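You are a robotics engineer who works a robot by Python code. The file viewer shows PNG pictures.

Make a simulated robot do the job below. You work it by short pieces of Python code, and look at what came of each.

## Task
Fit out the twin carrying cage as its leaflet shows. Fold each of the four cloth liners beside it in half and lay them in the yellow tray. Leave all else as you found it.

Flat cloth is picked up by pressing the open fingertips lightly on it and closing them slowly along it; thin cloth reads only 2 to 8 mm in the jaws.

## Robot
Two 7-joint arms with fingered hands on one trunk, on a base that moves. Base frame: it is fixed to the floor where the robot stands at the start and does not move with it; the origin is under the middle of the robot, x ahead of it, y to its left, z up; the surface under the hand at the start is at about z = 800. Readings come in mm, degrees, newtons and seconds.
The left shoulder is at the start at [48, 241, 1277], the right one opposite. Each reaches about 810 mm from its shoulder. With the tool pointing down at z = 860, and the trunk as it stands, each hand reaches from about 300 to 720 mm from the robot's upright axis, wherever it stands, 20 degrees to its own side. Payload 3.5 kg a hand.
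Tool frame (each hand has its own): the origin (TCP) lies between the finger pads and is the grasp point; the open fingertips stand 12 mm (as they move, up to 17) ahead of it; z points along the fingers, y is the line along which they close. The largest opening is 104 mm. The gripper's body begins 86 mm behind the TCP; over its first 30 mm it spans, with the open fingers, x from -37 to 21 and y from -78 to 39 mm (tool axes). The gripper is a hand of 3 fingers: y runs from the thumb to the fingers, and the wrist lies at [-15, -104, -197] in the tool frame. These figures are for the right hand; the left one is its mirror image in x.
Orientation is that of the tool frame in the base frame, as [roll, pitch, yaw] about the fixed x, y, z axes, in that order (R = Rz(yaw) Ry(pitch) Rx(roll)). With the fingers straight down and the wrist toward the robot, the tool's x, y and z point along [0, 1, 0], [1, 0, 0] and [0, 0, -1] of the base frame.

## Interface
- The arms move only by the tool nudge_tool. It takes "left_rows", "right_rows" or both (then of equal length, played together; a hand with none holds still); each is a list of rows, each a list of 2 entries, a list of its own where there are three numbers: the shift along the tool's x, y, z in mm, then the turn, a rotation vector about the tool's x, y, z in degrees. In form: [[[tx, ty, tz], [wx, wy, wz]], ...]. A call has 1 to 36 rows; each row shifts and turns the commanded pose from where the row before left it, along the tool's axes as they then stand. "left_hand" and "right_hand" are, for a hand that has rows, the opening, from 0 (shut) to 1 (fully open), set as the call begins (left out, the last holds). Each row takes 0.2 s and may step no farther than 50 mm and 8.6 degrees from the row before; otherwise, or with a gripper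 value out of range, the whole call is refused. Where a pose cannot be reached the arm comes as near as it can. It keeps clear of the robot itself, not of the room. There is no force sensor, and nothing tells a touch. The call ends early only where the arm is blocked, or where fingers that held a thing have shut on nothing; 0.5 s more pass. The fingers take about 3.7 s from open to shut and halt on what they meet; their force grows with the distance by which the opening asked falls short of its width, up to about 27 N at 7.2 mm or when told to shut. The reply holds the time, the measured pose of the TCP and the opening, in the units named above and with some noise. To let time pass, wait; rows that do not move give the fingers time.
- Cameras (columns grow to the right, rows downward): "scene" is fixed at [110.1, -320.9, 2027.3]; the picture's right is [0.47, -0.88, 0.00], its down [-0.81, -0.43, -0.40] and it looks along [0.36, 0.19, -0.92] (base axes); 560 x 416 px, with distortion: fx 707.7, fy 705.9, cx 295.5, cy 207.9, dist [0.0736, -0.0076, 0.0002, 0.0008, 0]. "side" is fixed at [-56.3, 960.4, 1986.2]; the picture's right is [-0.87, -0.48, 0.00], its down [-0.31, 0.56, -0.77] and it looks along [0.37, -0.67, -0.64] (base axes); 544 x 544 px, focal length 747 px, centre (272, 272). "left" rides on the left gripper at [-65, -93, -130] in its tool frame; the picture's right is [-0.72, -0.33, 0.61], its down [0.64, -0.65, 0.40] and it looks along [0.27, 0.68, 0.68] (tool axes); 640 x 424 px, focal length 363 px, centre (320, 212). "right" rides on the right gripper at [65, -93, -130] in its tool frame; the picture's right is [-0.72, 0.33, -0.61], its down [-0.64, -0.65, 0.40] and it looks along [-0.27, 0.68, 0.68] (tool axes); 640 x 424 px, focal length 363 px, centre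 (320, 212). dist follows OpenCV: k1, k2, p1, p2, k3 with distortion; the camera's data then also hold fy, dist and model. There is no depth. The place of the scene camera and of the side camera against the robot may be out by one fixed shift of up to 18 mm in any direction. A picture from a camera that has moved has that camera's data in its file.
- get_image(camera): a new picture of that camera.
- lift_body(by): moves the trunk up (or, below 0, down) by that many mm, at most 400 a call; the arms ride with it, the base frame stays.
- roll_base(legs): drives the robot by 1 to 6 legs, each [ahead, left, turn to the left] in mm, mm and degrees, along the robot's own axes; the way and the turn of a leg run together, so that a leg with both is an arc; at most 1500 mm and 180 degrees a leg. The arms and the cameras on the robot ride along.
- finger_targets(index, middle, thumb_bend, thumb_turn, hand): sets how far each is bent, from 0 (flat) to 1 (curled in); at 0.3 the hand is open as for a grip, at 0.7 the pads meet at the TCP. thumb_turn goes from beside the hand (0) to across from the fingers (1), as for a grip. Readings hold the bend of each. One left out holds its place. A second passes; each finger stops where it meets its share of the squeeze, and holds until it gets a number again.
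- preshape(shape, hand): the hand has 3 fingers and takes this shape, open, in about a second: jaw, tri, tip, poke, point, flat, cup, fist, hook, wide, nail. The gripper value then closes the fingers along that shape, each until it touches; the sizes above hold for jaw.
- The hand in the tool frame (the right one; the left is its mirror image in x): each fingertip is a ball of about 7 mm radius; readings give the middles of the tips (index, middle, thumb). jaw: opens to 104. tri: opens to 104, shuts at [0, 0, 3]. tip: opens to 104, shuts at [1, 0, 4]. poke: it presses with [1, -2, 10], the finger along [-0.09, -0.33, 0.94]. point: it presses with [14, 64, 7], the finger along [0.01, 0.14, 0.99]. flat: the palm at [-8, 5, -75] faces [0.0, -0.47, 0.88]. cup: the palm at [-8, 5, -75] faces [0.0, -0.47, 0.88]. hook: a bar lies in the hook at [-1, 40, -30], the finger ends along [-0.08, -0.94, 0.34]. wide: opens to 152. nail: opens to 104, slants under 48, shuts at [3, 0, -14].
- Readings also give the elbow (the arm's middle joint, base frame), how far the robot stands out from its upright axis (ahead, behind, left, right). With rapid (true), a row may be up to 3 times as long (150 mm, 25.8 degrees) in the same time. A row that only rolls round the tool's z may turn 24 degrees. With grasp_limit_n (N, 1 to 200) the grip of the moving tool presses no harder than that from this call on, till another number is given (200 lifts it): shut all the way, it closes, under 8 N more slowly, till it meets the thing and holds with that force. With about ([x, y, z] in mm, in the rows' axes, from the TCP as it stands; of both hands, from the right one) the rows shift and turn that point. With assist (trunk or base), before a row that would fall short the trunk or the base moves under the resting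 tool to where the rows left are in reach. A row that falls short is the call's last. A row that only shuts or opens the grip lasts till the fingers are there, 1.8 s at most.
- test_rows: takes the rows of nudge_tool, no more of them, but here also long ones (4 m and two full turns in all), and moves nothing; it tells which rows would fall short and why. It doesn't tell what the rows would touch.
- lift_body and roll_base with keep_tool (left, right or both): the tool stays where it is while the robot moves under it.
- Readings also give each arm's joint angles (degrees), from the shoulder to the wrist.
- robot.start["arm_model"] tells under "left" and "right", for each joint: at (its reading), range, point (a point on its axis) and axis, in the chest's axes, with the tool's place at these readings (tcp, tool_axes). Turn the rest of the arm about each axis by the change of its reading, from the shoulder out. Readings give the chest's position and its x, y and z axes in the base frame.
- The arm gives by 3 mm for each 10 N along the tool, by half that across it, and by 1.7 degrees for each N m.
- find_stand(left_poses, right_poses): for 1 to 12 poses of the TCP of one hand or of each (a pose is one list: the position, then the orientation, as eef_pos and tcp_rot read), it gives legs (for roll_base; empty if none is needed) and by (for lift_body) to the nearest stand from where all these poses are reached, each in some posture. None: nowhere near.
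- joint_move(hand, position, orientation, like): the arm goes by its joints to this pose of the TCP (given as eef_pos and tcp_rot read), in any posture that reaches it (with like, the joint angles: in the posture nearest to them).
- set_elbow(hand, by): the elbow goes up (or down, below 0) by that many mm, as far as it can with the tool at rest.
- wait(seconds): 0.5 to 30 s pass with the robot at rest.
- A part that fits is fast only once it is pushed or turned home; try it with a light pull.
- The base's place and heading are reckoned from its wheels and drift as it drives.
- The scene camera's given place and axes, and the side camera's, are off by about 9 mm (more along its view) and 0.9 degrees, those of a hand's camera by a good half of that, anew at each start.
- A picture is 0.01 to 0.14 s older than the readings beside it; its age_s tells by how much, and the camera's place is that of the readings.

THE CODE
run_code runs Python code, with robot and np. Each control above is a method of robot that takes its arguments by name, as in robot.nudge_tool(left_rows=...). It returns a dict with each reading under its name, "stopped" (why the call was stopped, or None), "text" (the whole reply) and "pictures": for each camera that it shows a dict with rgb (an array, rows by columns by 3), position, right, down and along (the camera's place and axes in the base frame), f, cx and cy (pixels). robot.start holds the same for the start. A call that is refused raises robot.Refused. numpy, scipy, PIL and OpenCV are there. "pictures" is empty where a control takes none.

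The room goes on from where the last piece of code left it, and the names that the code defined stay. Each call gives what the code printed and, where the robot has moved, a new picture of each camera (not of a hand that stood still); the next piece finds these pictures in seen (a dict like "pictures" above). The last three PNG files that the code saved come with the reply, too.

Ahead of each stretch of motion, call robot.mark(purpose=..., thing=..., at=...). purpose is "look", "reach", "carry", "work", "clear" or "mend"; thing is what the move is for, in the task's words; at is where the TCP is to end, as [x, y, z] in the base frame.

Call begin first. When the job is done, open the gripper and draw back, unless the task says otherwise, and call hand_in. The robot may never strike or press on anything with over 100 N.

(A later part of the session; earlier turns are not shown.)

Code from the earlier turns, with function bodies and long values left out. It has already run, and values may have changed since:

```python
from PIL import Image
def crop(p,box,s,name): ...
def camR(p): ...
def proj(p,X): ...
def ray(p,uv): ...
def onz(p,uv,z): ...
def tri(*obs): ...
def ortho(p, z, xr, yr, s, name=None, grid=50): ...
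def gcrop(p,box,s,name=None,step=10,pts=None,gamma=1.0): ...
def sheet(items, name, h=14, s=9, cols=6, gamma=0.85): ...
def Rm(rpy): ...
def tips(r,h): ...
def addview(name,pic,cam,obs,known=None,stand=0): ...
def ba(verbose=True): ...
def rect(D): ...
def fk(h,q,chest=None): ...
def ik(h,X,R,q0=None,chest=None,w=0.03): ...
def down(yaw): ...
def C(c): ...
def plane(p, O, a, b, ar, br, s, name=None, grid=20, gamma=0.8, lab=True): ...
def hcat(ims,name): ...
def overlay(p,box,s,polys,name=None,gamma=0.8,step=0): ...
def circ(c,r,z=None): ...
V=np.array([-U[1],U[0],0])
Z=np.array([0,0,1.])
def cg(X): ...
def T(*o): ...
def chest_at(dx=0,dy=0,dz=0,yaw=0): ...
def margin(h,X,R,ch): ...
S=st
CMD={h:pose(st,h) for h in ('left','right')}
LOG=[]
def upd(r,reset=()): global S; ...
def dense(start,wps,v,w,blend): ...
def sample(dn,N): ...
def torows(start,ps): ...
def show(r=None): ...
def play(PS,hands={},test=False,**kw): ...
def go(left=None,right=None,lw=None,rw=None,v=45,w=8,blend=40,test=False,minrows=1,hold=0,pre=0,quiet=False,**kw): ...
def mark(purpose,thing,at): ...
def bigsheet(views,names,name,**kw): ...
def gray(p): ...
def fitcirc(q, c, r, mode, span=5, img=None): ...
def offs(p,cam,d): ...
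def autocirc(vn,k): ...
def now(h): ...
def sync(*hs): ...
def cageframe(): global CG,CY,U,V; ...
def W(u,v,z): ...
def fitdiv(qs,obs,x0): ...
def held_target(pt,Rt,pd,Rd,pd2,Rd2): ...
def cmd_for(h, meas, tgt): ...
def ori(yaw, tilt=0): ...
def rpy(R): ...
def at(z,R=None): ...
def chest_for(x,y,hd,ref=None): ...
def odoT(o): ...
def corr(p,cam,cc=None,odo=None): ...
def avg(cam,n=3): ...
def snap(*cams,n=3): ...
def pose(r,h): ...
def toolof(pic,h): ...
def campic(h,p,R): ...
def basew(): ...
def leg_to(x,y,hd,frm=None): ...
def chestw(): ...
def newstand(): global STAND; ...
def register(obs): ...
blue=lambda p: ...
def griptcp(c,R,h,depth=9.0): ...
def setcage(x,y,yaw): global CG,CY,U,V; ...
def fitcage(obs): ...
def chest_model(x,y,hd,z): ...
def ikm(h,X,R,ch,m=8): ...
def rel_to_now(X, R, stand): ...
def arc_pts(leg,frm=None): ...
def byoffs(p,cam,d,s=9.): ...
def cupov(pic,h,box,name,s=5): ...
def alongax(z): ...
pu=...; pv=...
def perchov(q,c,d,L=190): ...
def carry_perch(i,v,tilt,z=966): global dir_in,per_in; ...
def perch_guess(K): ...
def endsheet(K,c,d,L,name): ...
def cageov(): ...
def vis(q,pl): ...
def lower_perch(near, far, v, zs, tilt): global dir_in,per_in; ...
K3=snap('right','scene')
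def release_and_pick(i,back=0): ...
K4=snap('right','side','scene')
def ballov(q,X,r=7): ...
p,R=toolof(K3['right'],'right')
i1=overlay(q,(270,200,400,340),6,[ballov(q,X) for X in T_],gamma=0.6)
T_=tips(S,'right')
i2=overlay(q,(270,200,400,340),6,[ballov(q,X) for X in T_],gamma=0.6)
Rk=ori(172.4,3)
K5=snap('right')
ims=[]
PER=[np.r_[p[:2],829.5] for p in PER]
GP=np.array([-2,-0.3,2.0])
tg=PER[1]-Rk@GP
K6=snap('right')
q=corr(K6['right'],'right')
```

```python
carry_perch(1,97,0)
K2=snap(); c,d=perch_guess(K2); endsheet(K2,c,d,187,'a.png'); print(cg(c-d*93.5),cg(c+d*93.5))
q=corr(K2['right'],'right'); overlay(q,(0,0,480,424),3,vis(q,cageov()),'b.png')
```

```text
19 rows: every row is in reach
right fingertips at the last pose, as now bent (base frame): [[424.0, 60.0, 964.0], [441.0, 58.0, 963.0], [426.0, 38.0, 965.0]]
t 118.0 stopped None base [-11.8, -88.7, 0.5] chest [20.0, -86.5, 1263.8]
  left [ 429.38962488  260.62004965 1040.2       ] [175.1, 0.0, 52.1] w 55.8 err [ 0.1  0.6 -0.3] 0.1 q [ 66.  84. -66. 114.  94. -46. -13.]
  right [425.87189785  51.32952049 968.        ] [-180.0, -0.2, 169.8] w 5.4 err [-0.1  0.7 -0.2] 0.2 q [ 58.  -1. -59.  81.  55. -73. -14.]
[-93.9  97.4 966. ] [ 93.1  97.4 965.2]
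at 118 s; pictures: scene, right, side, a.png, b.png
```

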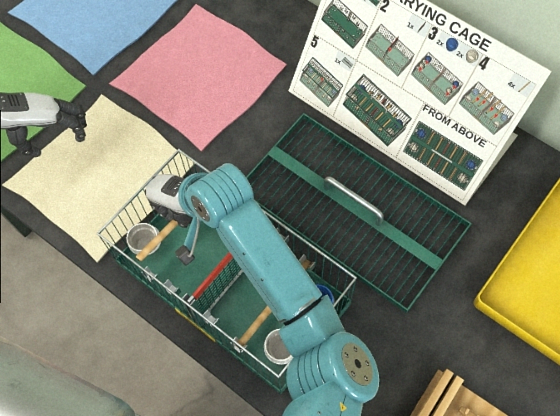

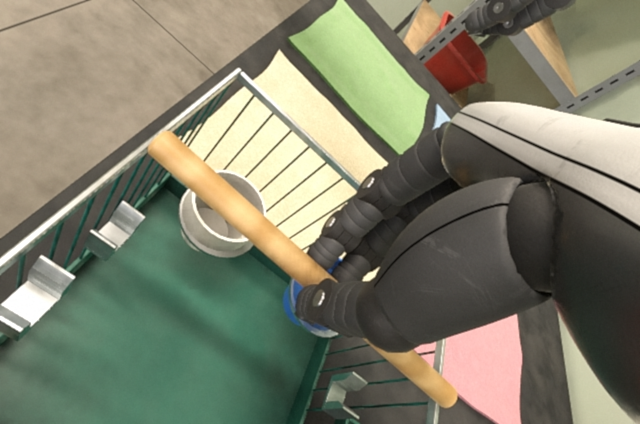

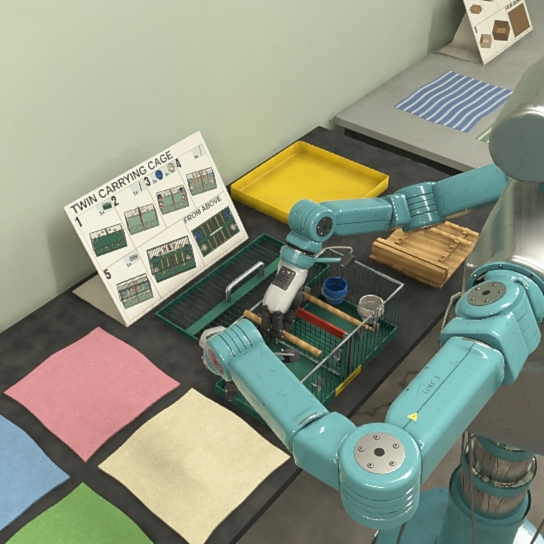

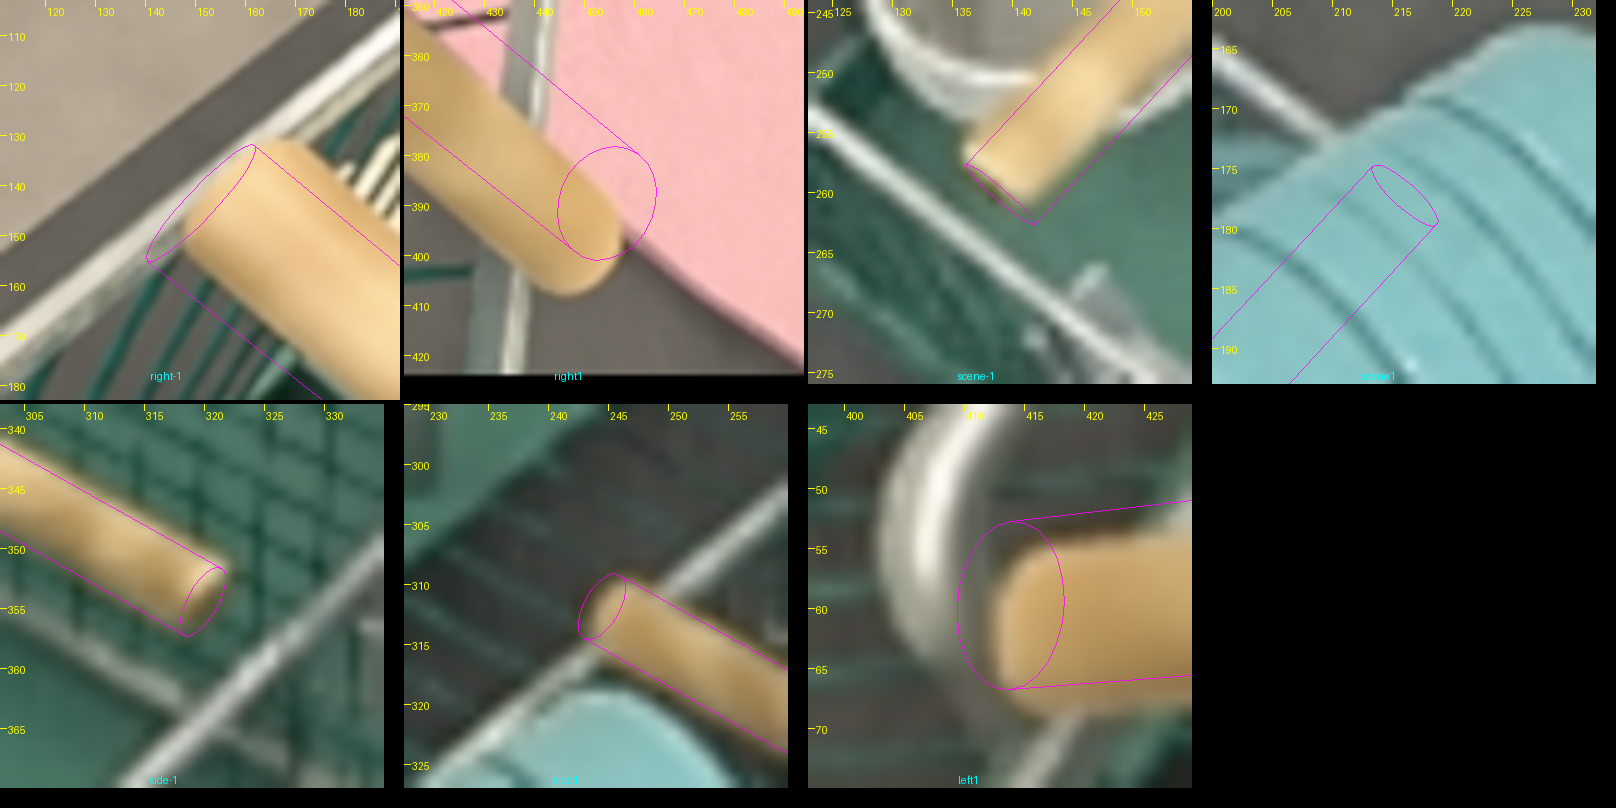

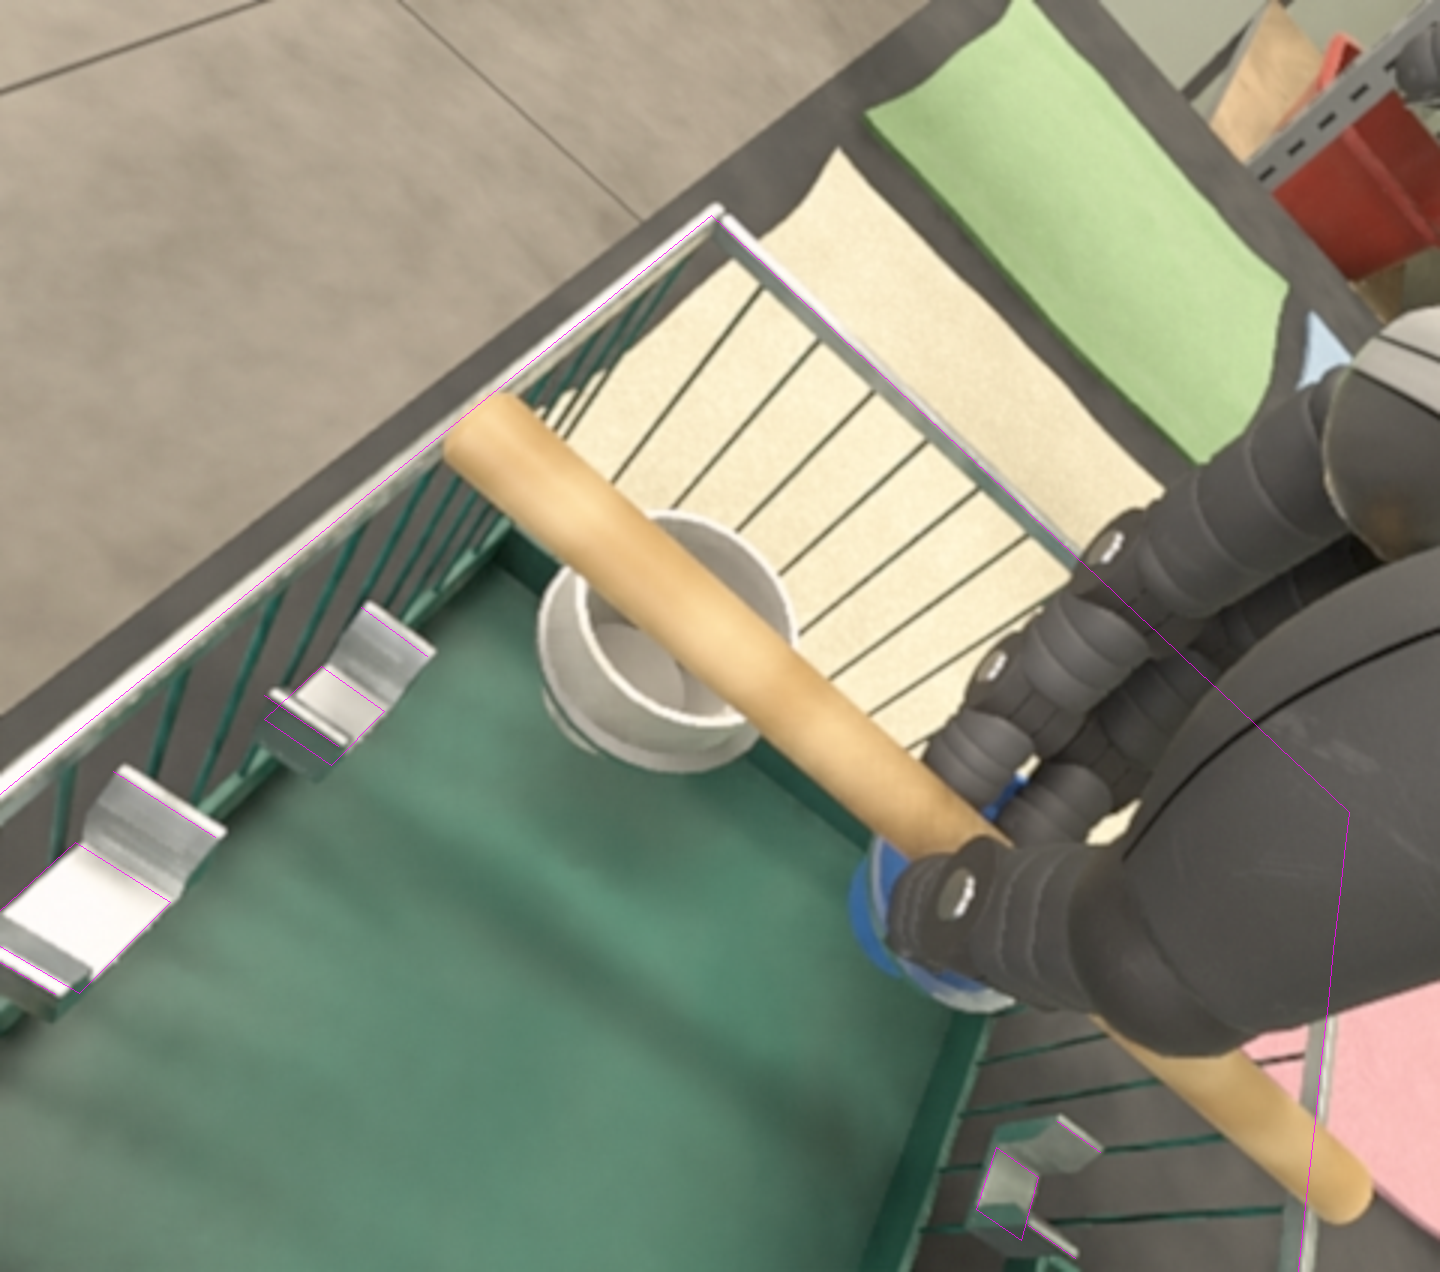

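```python
def ends(K,near,far):
    qs={c:corr(K[c],c) for c in K}; out=[]
    for o in(near,far):
        X,e=tri(*[(qs[c],uv) for c,uv in o]); print(cg(X),e); out.append(cg(X))
    print('length',np.linalg.norm(out[1]-out[0])); return out
n_,f_=ends(K2,[('right',(157.5,141)),('scene',(139,258.8)),('side',(320.3,354))],[('right',(448,396.5)),('side',(245.3,312.5)),('left',(416,61.5))])
```

```text
[-93.4  98.  968.2] [array([-2.2, -0.3]), array([-0.3,  0.5]), array([-0.8, -0.3])]
[ 94.3  94.7 960.7] [array([ 0.1, -0.2]), array([-0.3,  0. ]), array([ 0.7, -0.4])]
length 187.87876410068273
at 118 s; pictures: none, as the robot has not moved
```

```python
sync('right')
lower_perch(n_,f_,97,877.5,0)
K3=snap('right','scene'); q=corr(K3['right'],'right'); c,d=perch_guess(K3); print(cg(c))
overlay(q,(40,80,500,424),3.3,vis(q,cageov())+perchov(q,c,d,187),'a.png')
```

```text
t 119.7 stopped None base [-11.8, -88.7, 0.5] chest [20.1, -86.4, 1263.9]
  left [ 429.49021474  260.81975363 1040.3       ] [175.1, 0.0, 52.1] w 55.8 err [ 0.2  0.8 -0.2] 0.1 q [ 66.  84. -66. 114.  94. -46. -13.]
  right [425.87278328  51.62951918 882.7       ] [179.9, 2.1, 170.6] w 5.4 err [ 0.7 -0.1  0.7] 0.2 q [ 51.  -1. -63.  74.  51. -62. -22.]
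[  0.6  96.7 879.1]
at 120 s; pictures: scene, right, side, a.png
```

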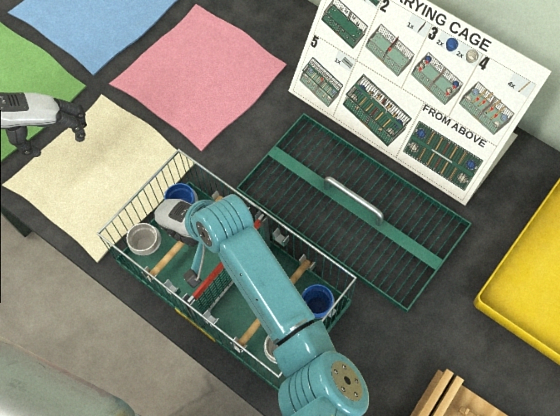

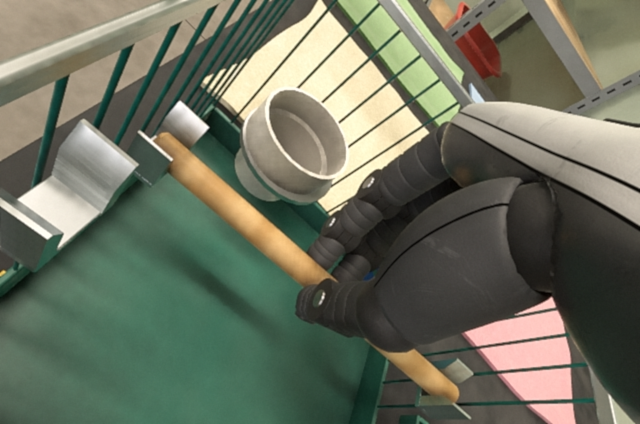

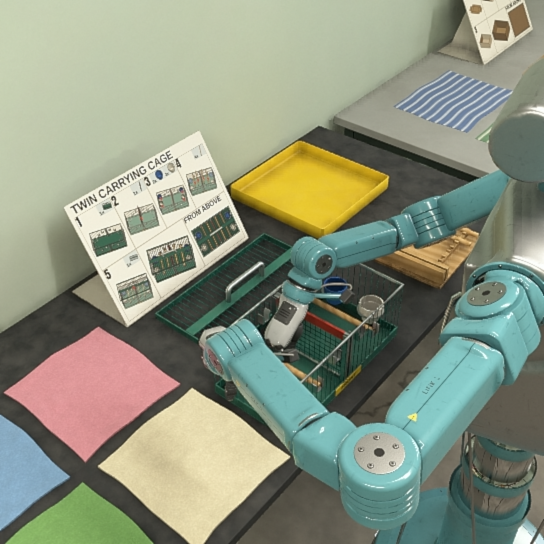

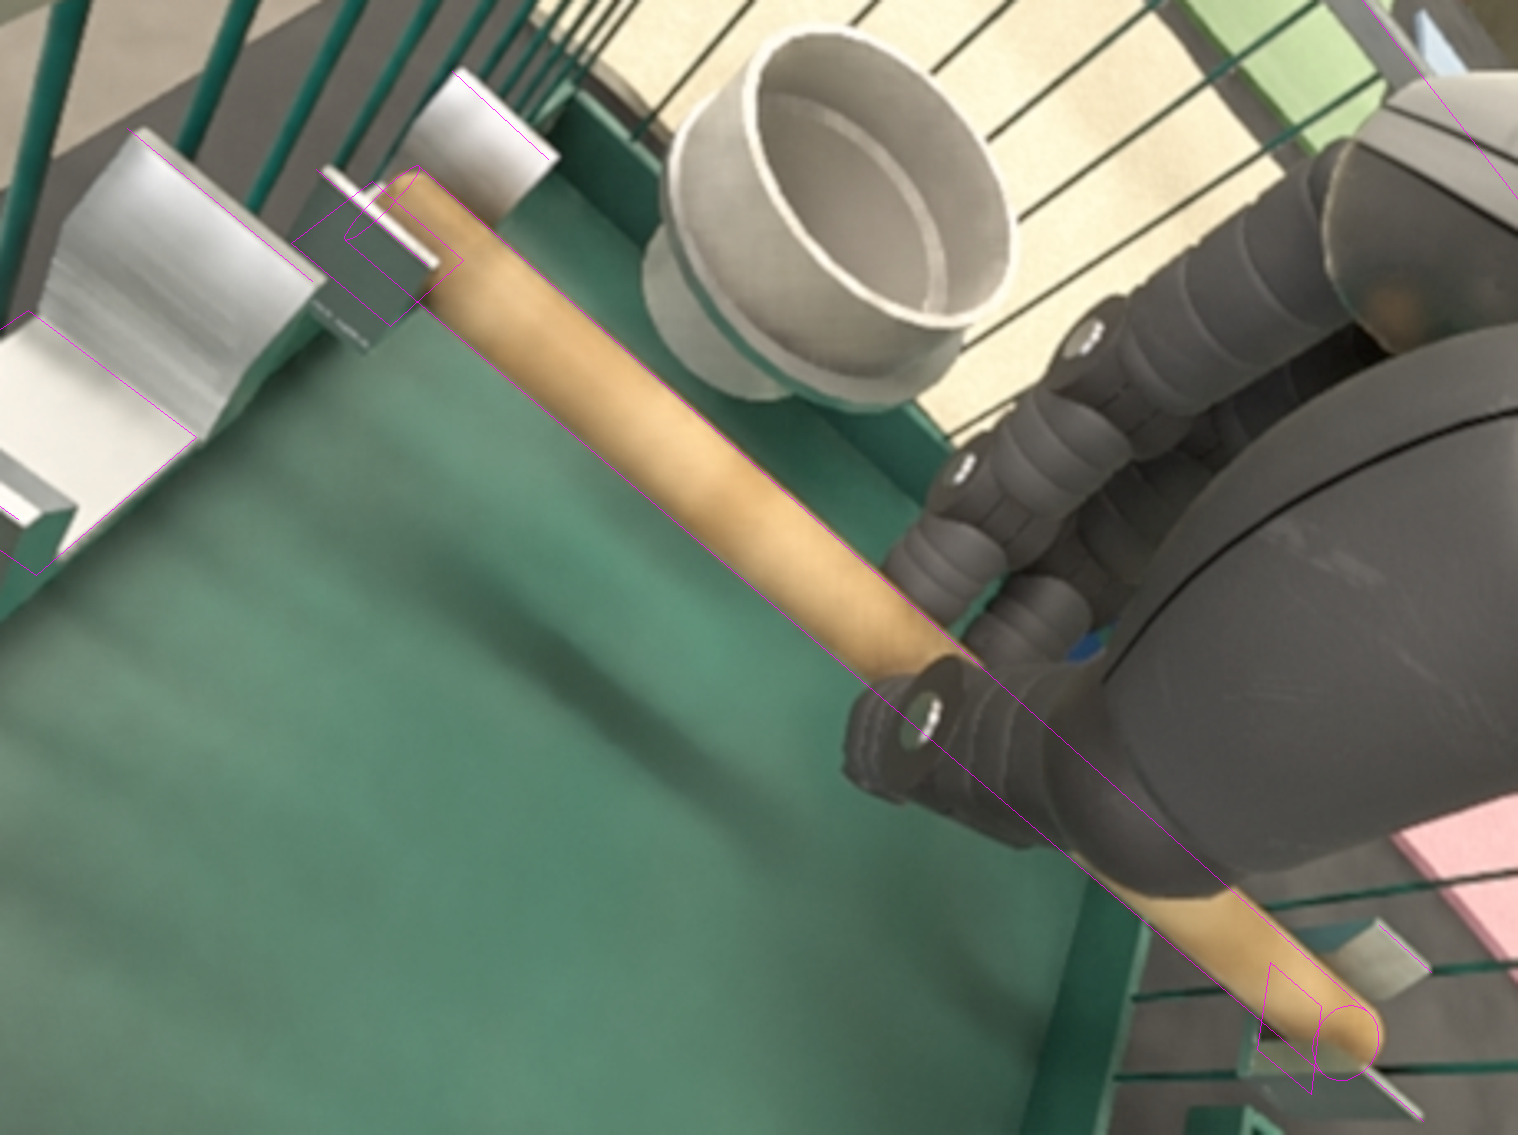

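```python
def release_to_pre(i,back=0):
    global K5
    p,R=CMD['right']
    mark('clear','perch',p+[0,0,110])
    go(right=[],rw=20,minrows=3,quiet=True)
    tg=PER[i]-Rk@GP
    wp=[(p+[0,0,15],R,16),(np.r_[p[:2],1002]+back*V,R),(tg+[25,140,170],Rk),(tg+70*Z,Rk),(tg+30*Z,Rk,25)]
    r=go(right=wp,test=True,blend=[5,35,100,20]); assert 'every row' in r['text']
    mark('reach','perch',tg)
    go(right=wp,blend=[5,35,100,20],rw=26 if back==0 else 22)
    K5=snap('right','scene'); q=corr(K5['right'],'right')
    overlay(q,(60,130,460,424),3.6,perchov(q,PER[i],pu,187),'a.png')
    plane(q,PER[i],-pv,-pu,(-20,55),(-105,100),5,'b.png',grid=5)
release_to_pre(2)
```

```text
21 rows: every row is in reach
right fingertips at the last pose, as now bent (base frame): [[314.0, -570.0, 858.0], [331.0, -572.0, 858.0], [316.0, -605.0, 858.0]]
t 126.0 stopped None base [-11.8, -88.7, 0.5] chest [20.1, -86.3, 1263.6]
  left [ 429.49021474  260.81975363 1040.4       ] [175.1, 0.0, 52.1] w 55.8 err [ 0.2  0.8 -0.1] 0.1 q [ 66.  85. -66. 114.  94. -46. -13.]
  right [ 314.19111824 -585.74363345  861.2       ] [176.9, 0.3, 172.6] w 27.7 err [-0.4 -0.2 -0.3] 0.3 q [   7.   73.  -21.   69.  121.  -77. -111.]
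at 126 s; pictures: scene, right, side, a.png, b.png
```

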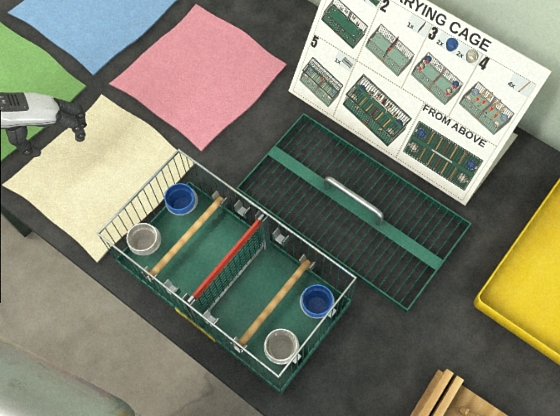

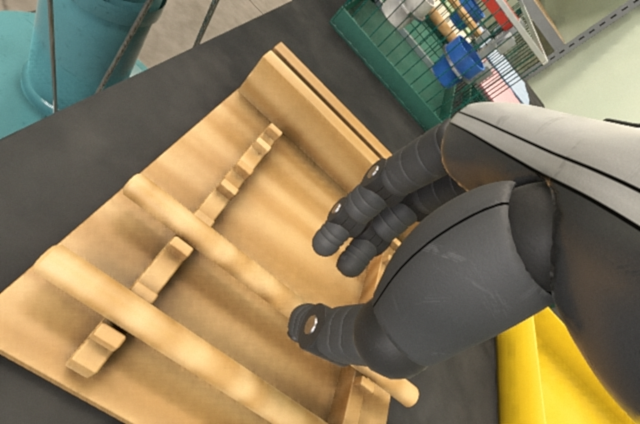

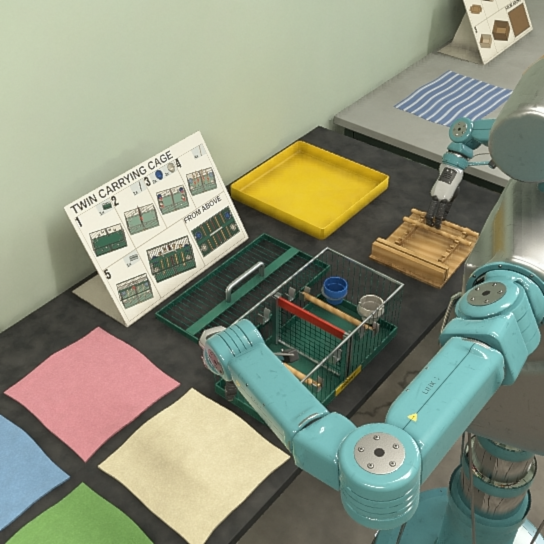

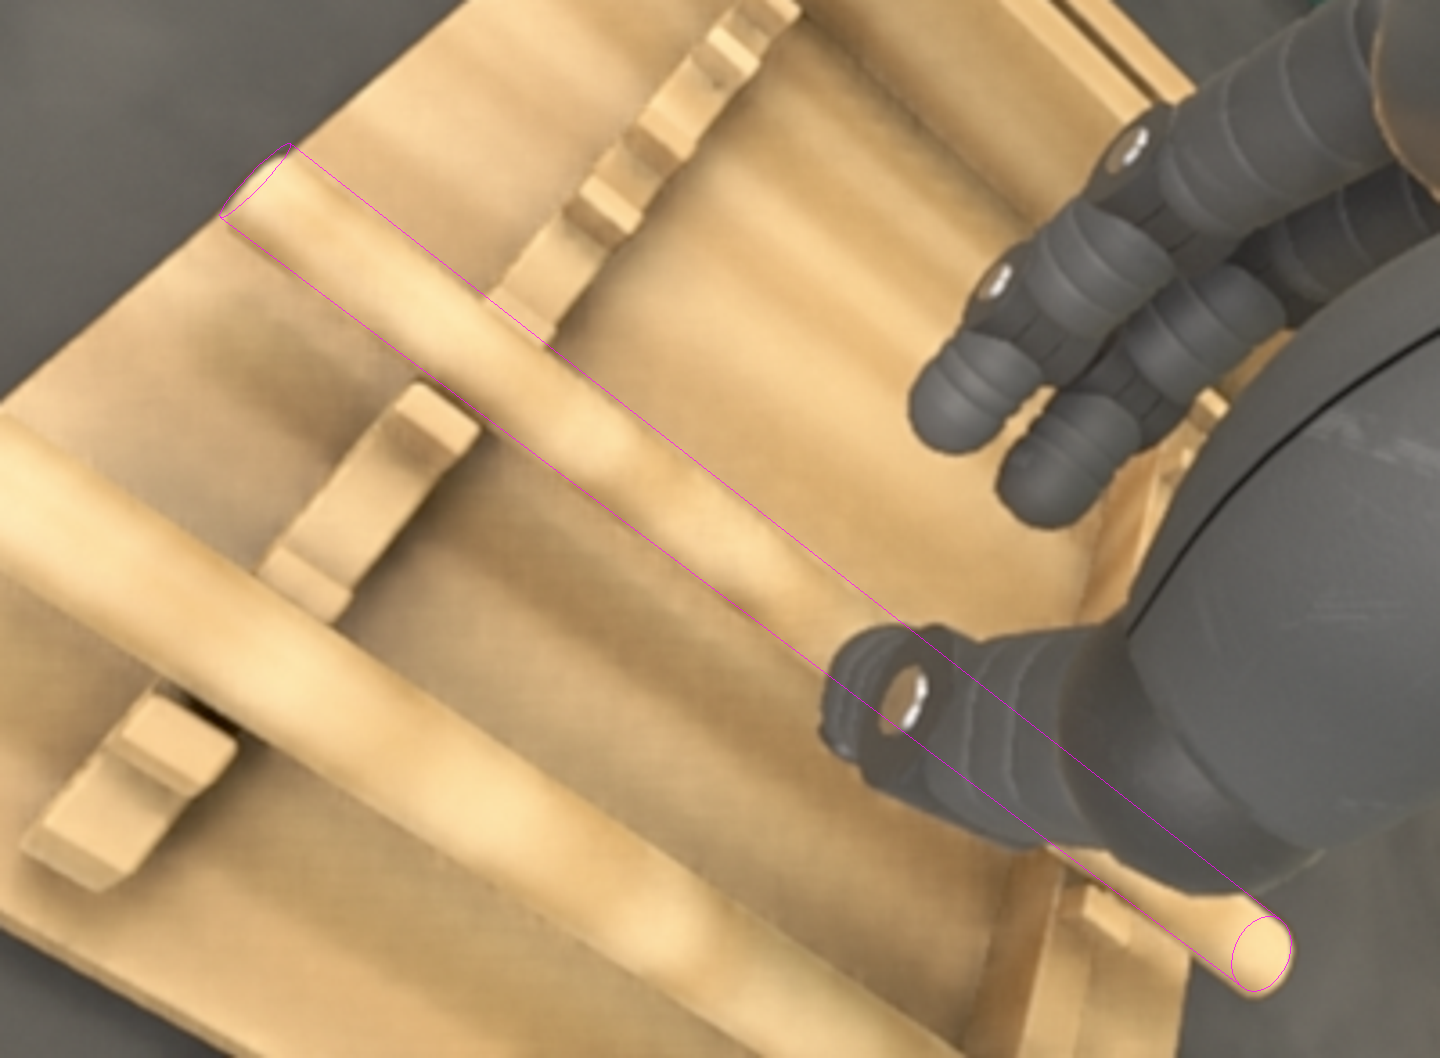

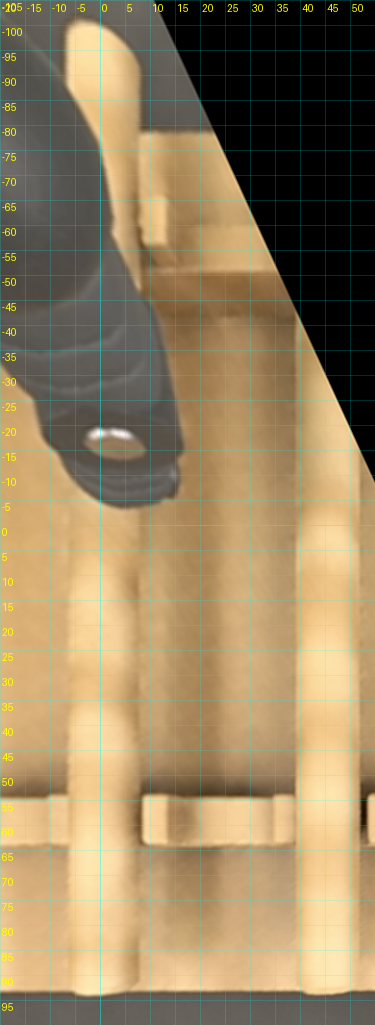

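```python
PER[2]=PER[2]-0.6*pv; PER[3]=PER[3]-0.6*pv
def grip_perch(i):
    sync('right'); tg=PER[i]-Rk@GP-0.3*Z
    go(right=[(tg,Rk,20)],quiet=True)
    go(right=[],rw=0,grasp_limit_n=14,minrows=2); print(S['right_fingertips']); assert S['right_width']>3
grip_perch(2)
carry_perch(2,41.5,-13)
K2=snap(); c,d=perch_guess(K2); endsheet(K2,c,d,187,'a.png'); print(cg(c-d*93.5),cg(c+d*93.5))
```

```text
t 128.7 stopped None base [-11.8, -88.7, 0.5] chest [20.2, -86.3, 1263.6]
  left [ 429.48991959  260.71975407 1040.3       ] [175.1, 0.0, 52.1] w 55.8 err [ 0.2  0.7 -0.2] 0.1 q [ 66.  85. -66. 114.  94. -46. -13.]
  right [ 315.19111389 -585.7465849   831.6       ] [177.2, -0.1, 172.6] w 6.8 err [0.6 0.4 0.4] 0.2 q [  11.   68.  -23.   63.  116.  -78. -113.]
[[5.8, 9.1, 4.5], [-11.0, 9.2, 4.0], [0.3, -12.7, 2.7]]
19 rows: every row is in reach
right fingertips at the last pose, as now bent (base frame): [[416.0, 3.0, 962.0], [433.0, 0.0, 962.0], [418.0, -19.0, 968.0]]
t 133.4 stopped None base [-11.8, -88.7, 0.5] chest [20.1, -86.6, 1263.4]
  left [ 429.4893293   260.51975494 1040.4       ] [175.1, 0.0, 52.1] w 55.8 err [ 0.2  0.5 -0.1] 0.1 q [ 66.  85. -66. 114.  94. -46. -13.]
  right [418.80989298  -3.54987535 967.7       ] [-166.8, 0.0, 169.8] w 6.8 err [2.  0.2 0.1] 0.2 q [ 61.   1. -61.  84.  56. -86. -12.]
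[-91.6  41.6 965.8] [ 95.4  41.7 966.1]
at 133 s; pictures: scene, right, side, a.png
```

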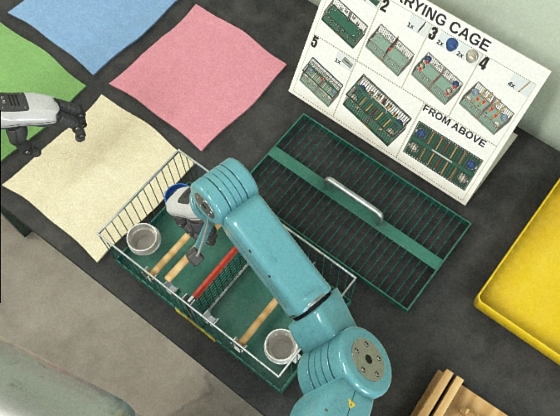

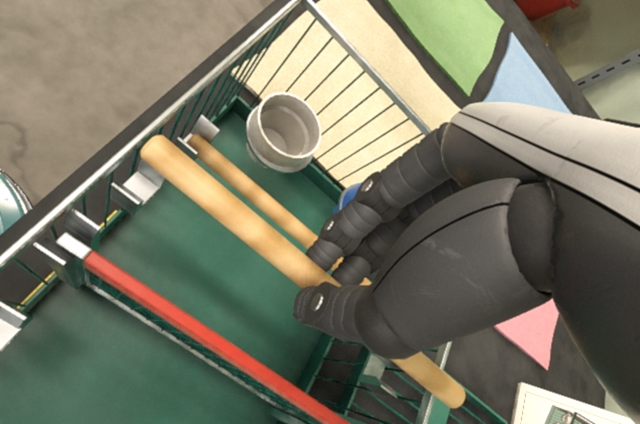

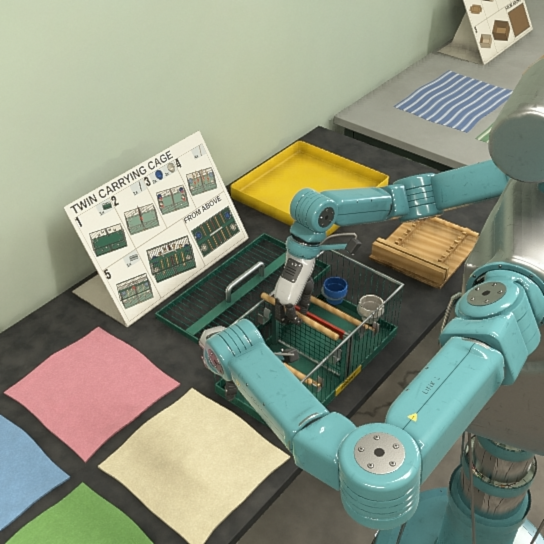

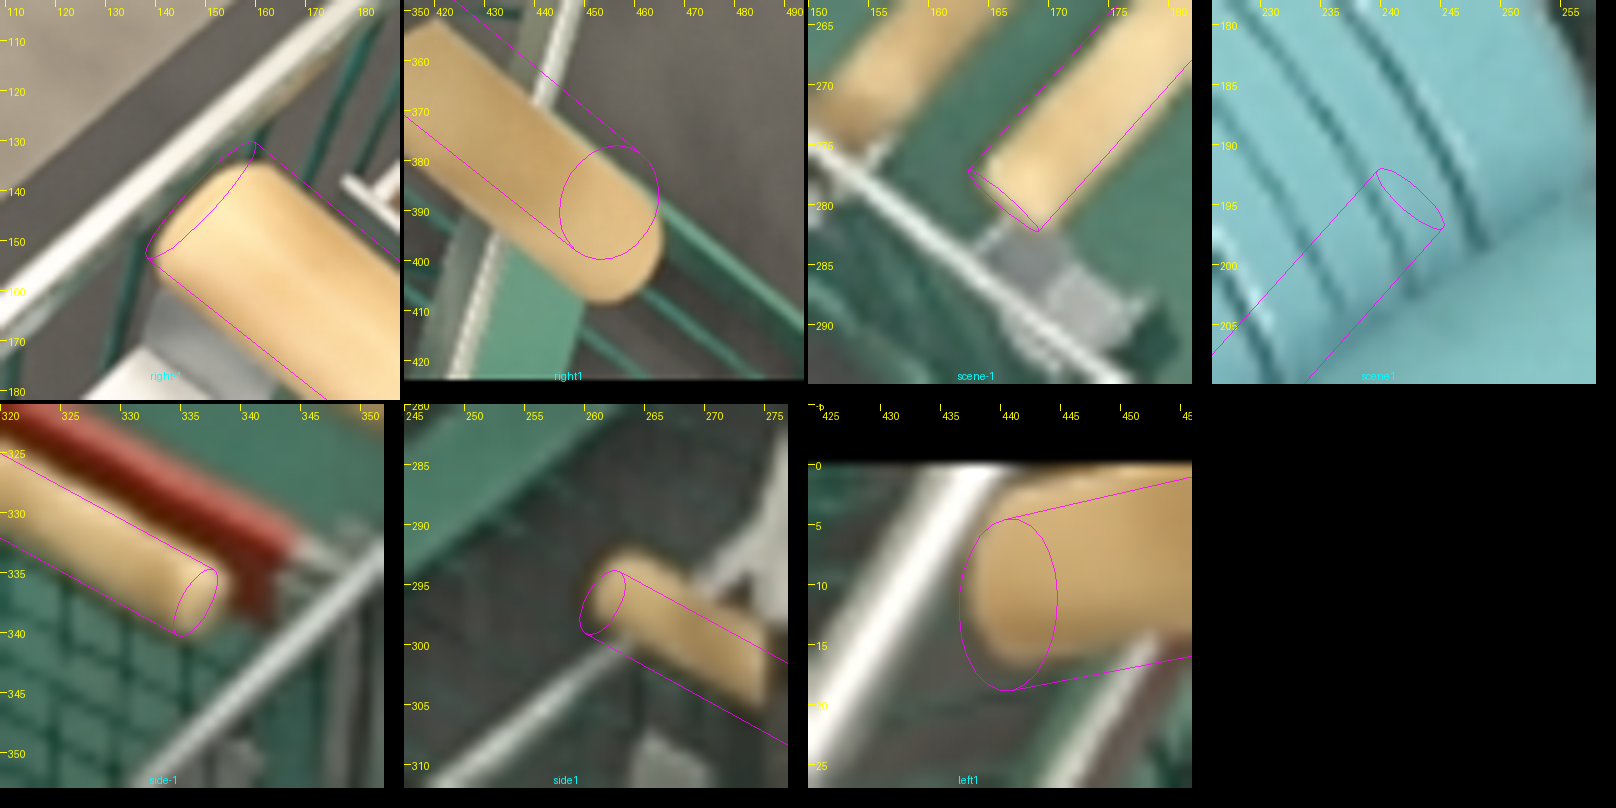

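```python
n_,f_=ends(K2,[('right',(150.7,145.7)),('scene',(167,279.8)),('side',(337,337.7))],[('right',(455.3,397)),('side',(262.6,295)),('left',(441.7,9.3))])
L_=np.linalg.norm(f_-n_); assert 184<L_<190
sync('right')
lower_perch(n_,f_,41.5,912.5,0)
K3=snap('right','scene'); q=corr(K3['right'],'right'); c,d=perch_guess(K3); print(cg(c))
overlay(q,(0,60,500,424),3.1,vis(q,cageov())+perchov(q,c,d,187),'a.png')
```

```text
[-91.3  40.7 964.9] [array([-2.3, -0.7]), array([-0.1,  0.3]), array([-0.6, -0.1])]
[ 96.5  37.8 966.4] [array([-0.7, -0.1]), array([-0.2,  0.2]), array([-0.1, -0.9])]
length 187.82837911242274
t 134.7 stopped None base [-11.8, -88.7, 0.5] chest [20.2, -86.4, 1263.4]
  left [ 429.48991959  260.71975407 1040.3       ] [175.1, 0.0, 52.1] w 55.8 err [ 0.2  0.7 -0.2] 0.1 q [ 66.  85. -66. 114.  94. -46. -13.]
  right [416.31905338  -0.44251021 915.9       ] [-167.3, -0.4, 170.2] w 6.8 err [-0.2  0.8  0.4] 0.7 q [ 57.   1. -63.  80.  53. -80. -15.]
[ -0.4  41.9 913.8]
at 135 s; pictures: scene, right, side, a.png
```

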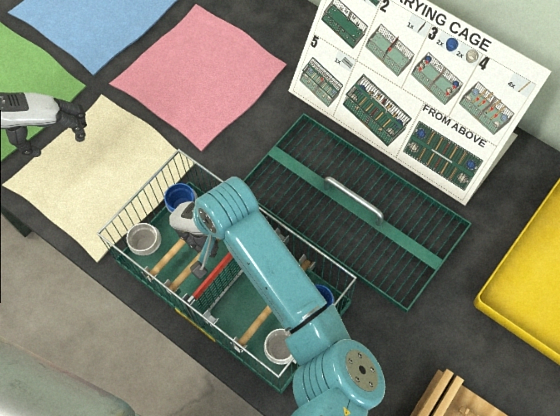

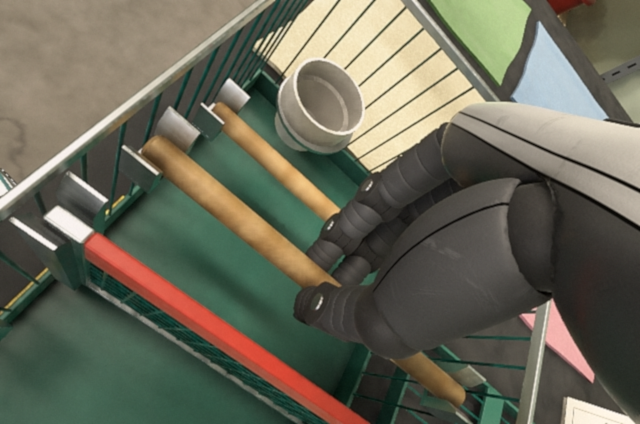

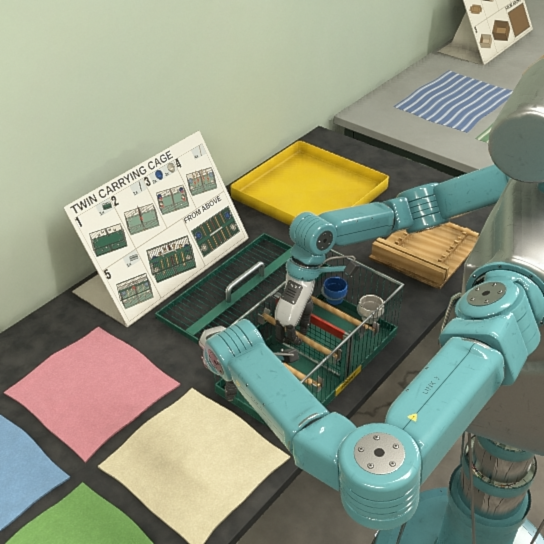

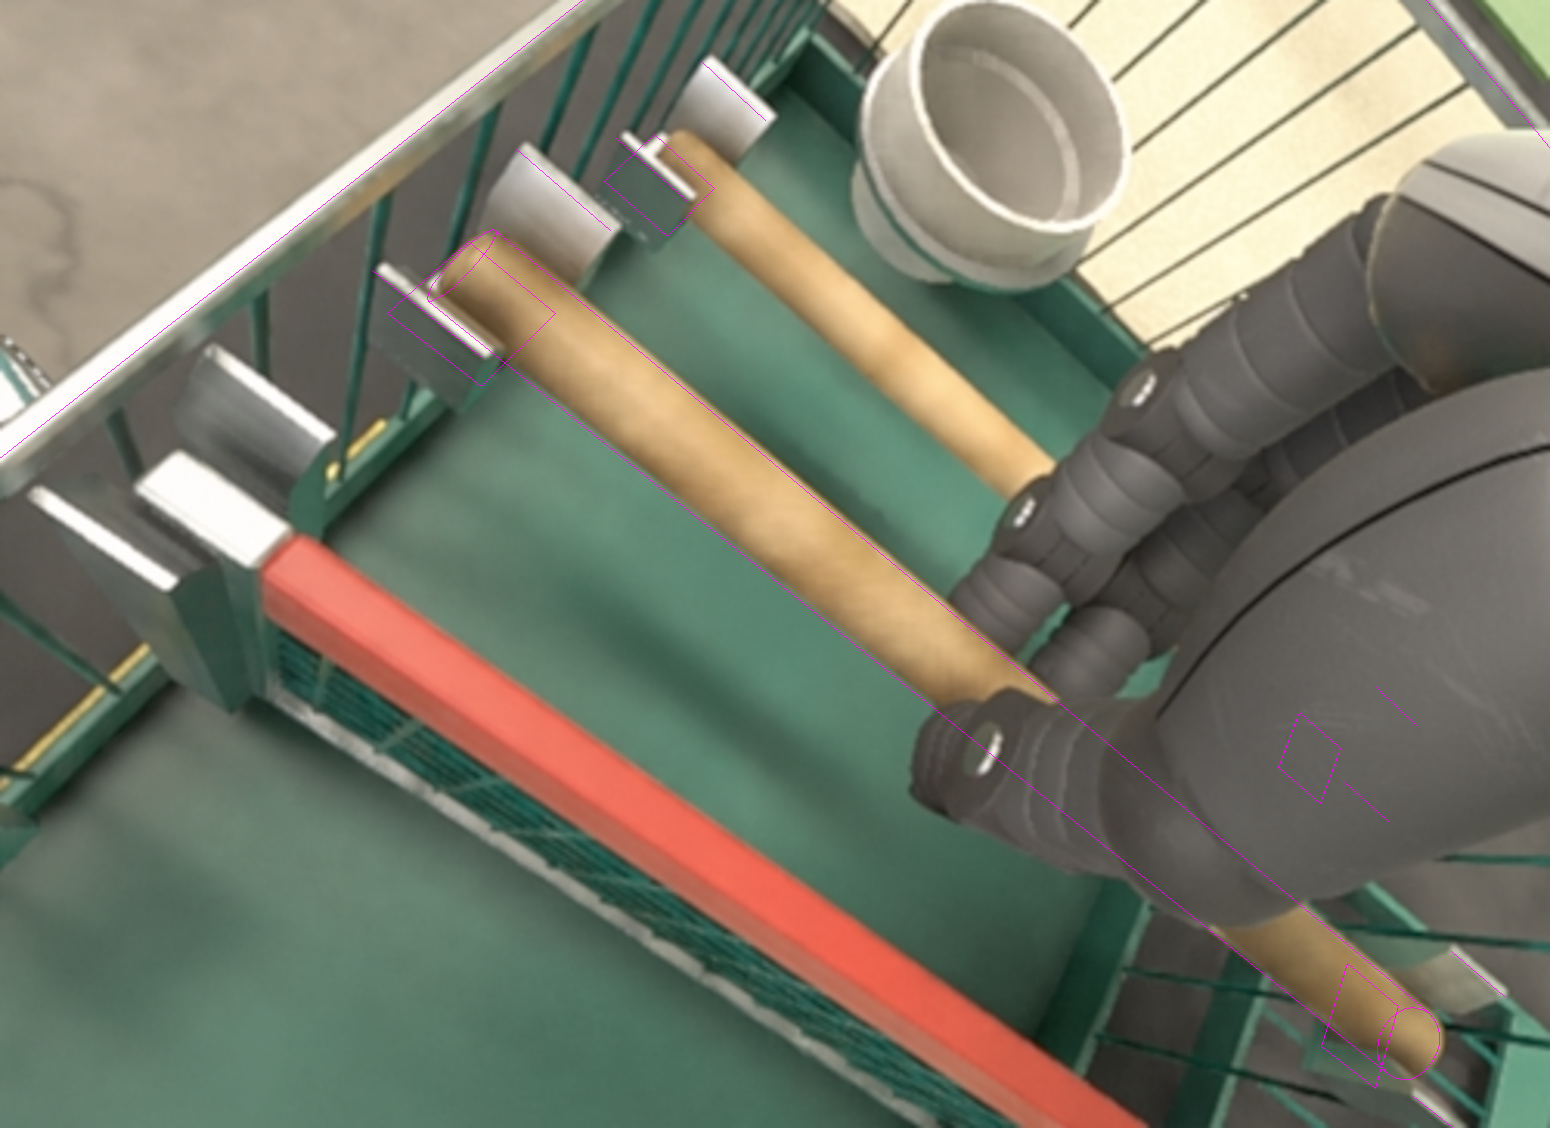

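```python
p,R=CMD['right']
mark('clear','perch',p+[0,0,90])
go(right=[],rw=20,minrows=3,quiet=True)
tg=PER[3]-Rk@GP
wp=[(p+[0,0,15],R,16),(np.r_[p[:2],1002]+8*V,R),(tg+[25,170,170],Rk),(tg+70*Z,Rk),(tg+25*Z,Rk,25)]
r=go(right=wp+[(tg,Rk)],test=True,blend=[5,35,100,20,2]); assert 'every row' in r['text']
mark('reach','perch',tg)
go(right=wp,blend=[5,35,100,20],rw=23)
K5=snap('right','scene'); q=corr(K5['right'],'right')
overlay(q,(60,130,460,424),3.6,perchov(q,PER[3],pu,187),'a.png')
```

```text
21 rows: every row is in reach
right fingertips at the last pose, as now bent (base frame): [[307.0, -614.0, 826.0], [324.0, -616.0, 826.0], [308.0, -650.0, 825.0]]
t 140.8 stopped None base [-11.8, -88.7, 0.5] chest [20.0, -86.4, 1264.0]
  left [ 429.38992003  260.72004922 1040.4       ] [175.1, 0.0, 52.1] w 55.8 err [ 0.1  0.7 -0.1] 0.1 q [ 66.  84. -66. 114.  94. -46. -13.]
  right [ 306.56158201 -629.62130632  853.7       ] [176.7, -0.3, 172.3] w 22.3 err [-2.   1.2 -2.8] 0.5 q [  15.   68.  -21.   53.  115.  -87. -118.]
at 141 s; pictures: scene, right, side, a.png
```

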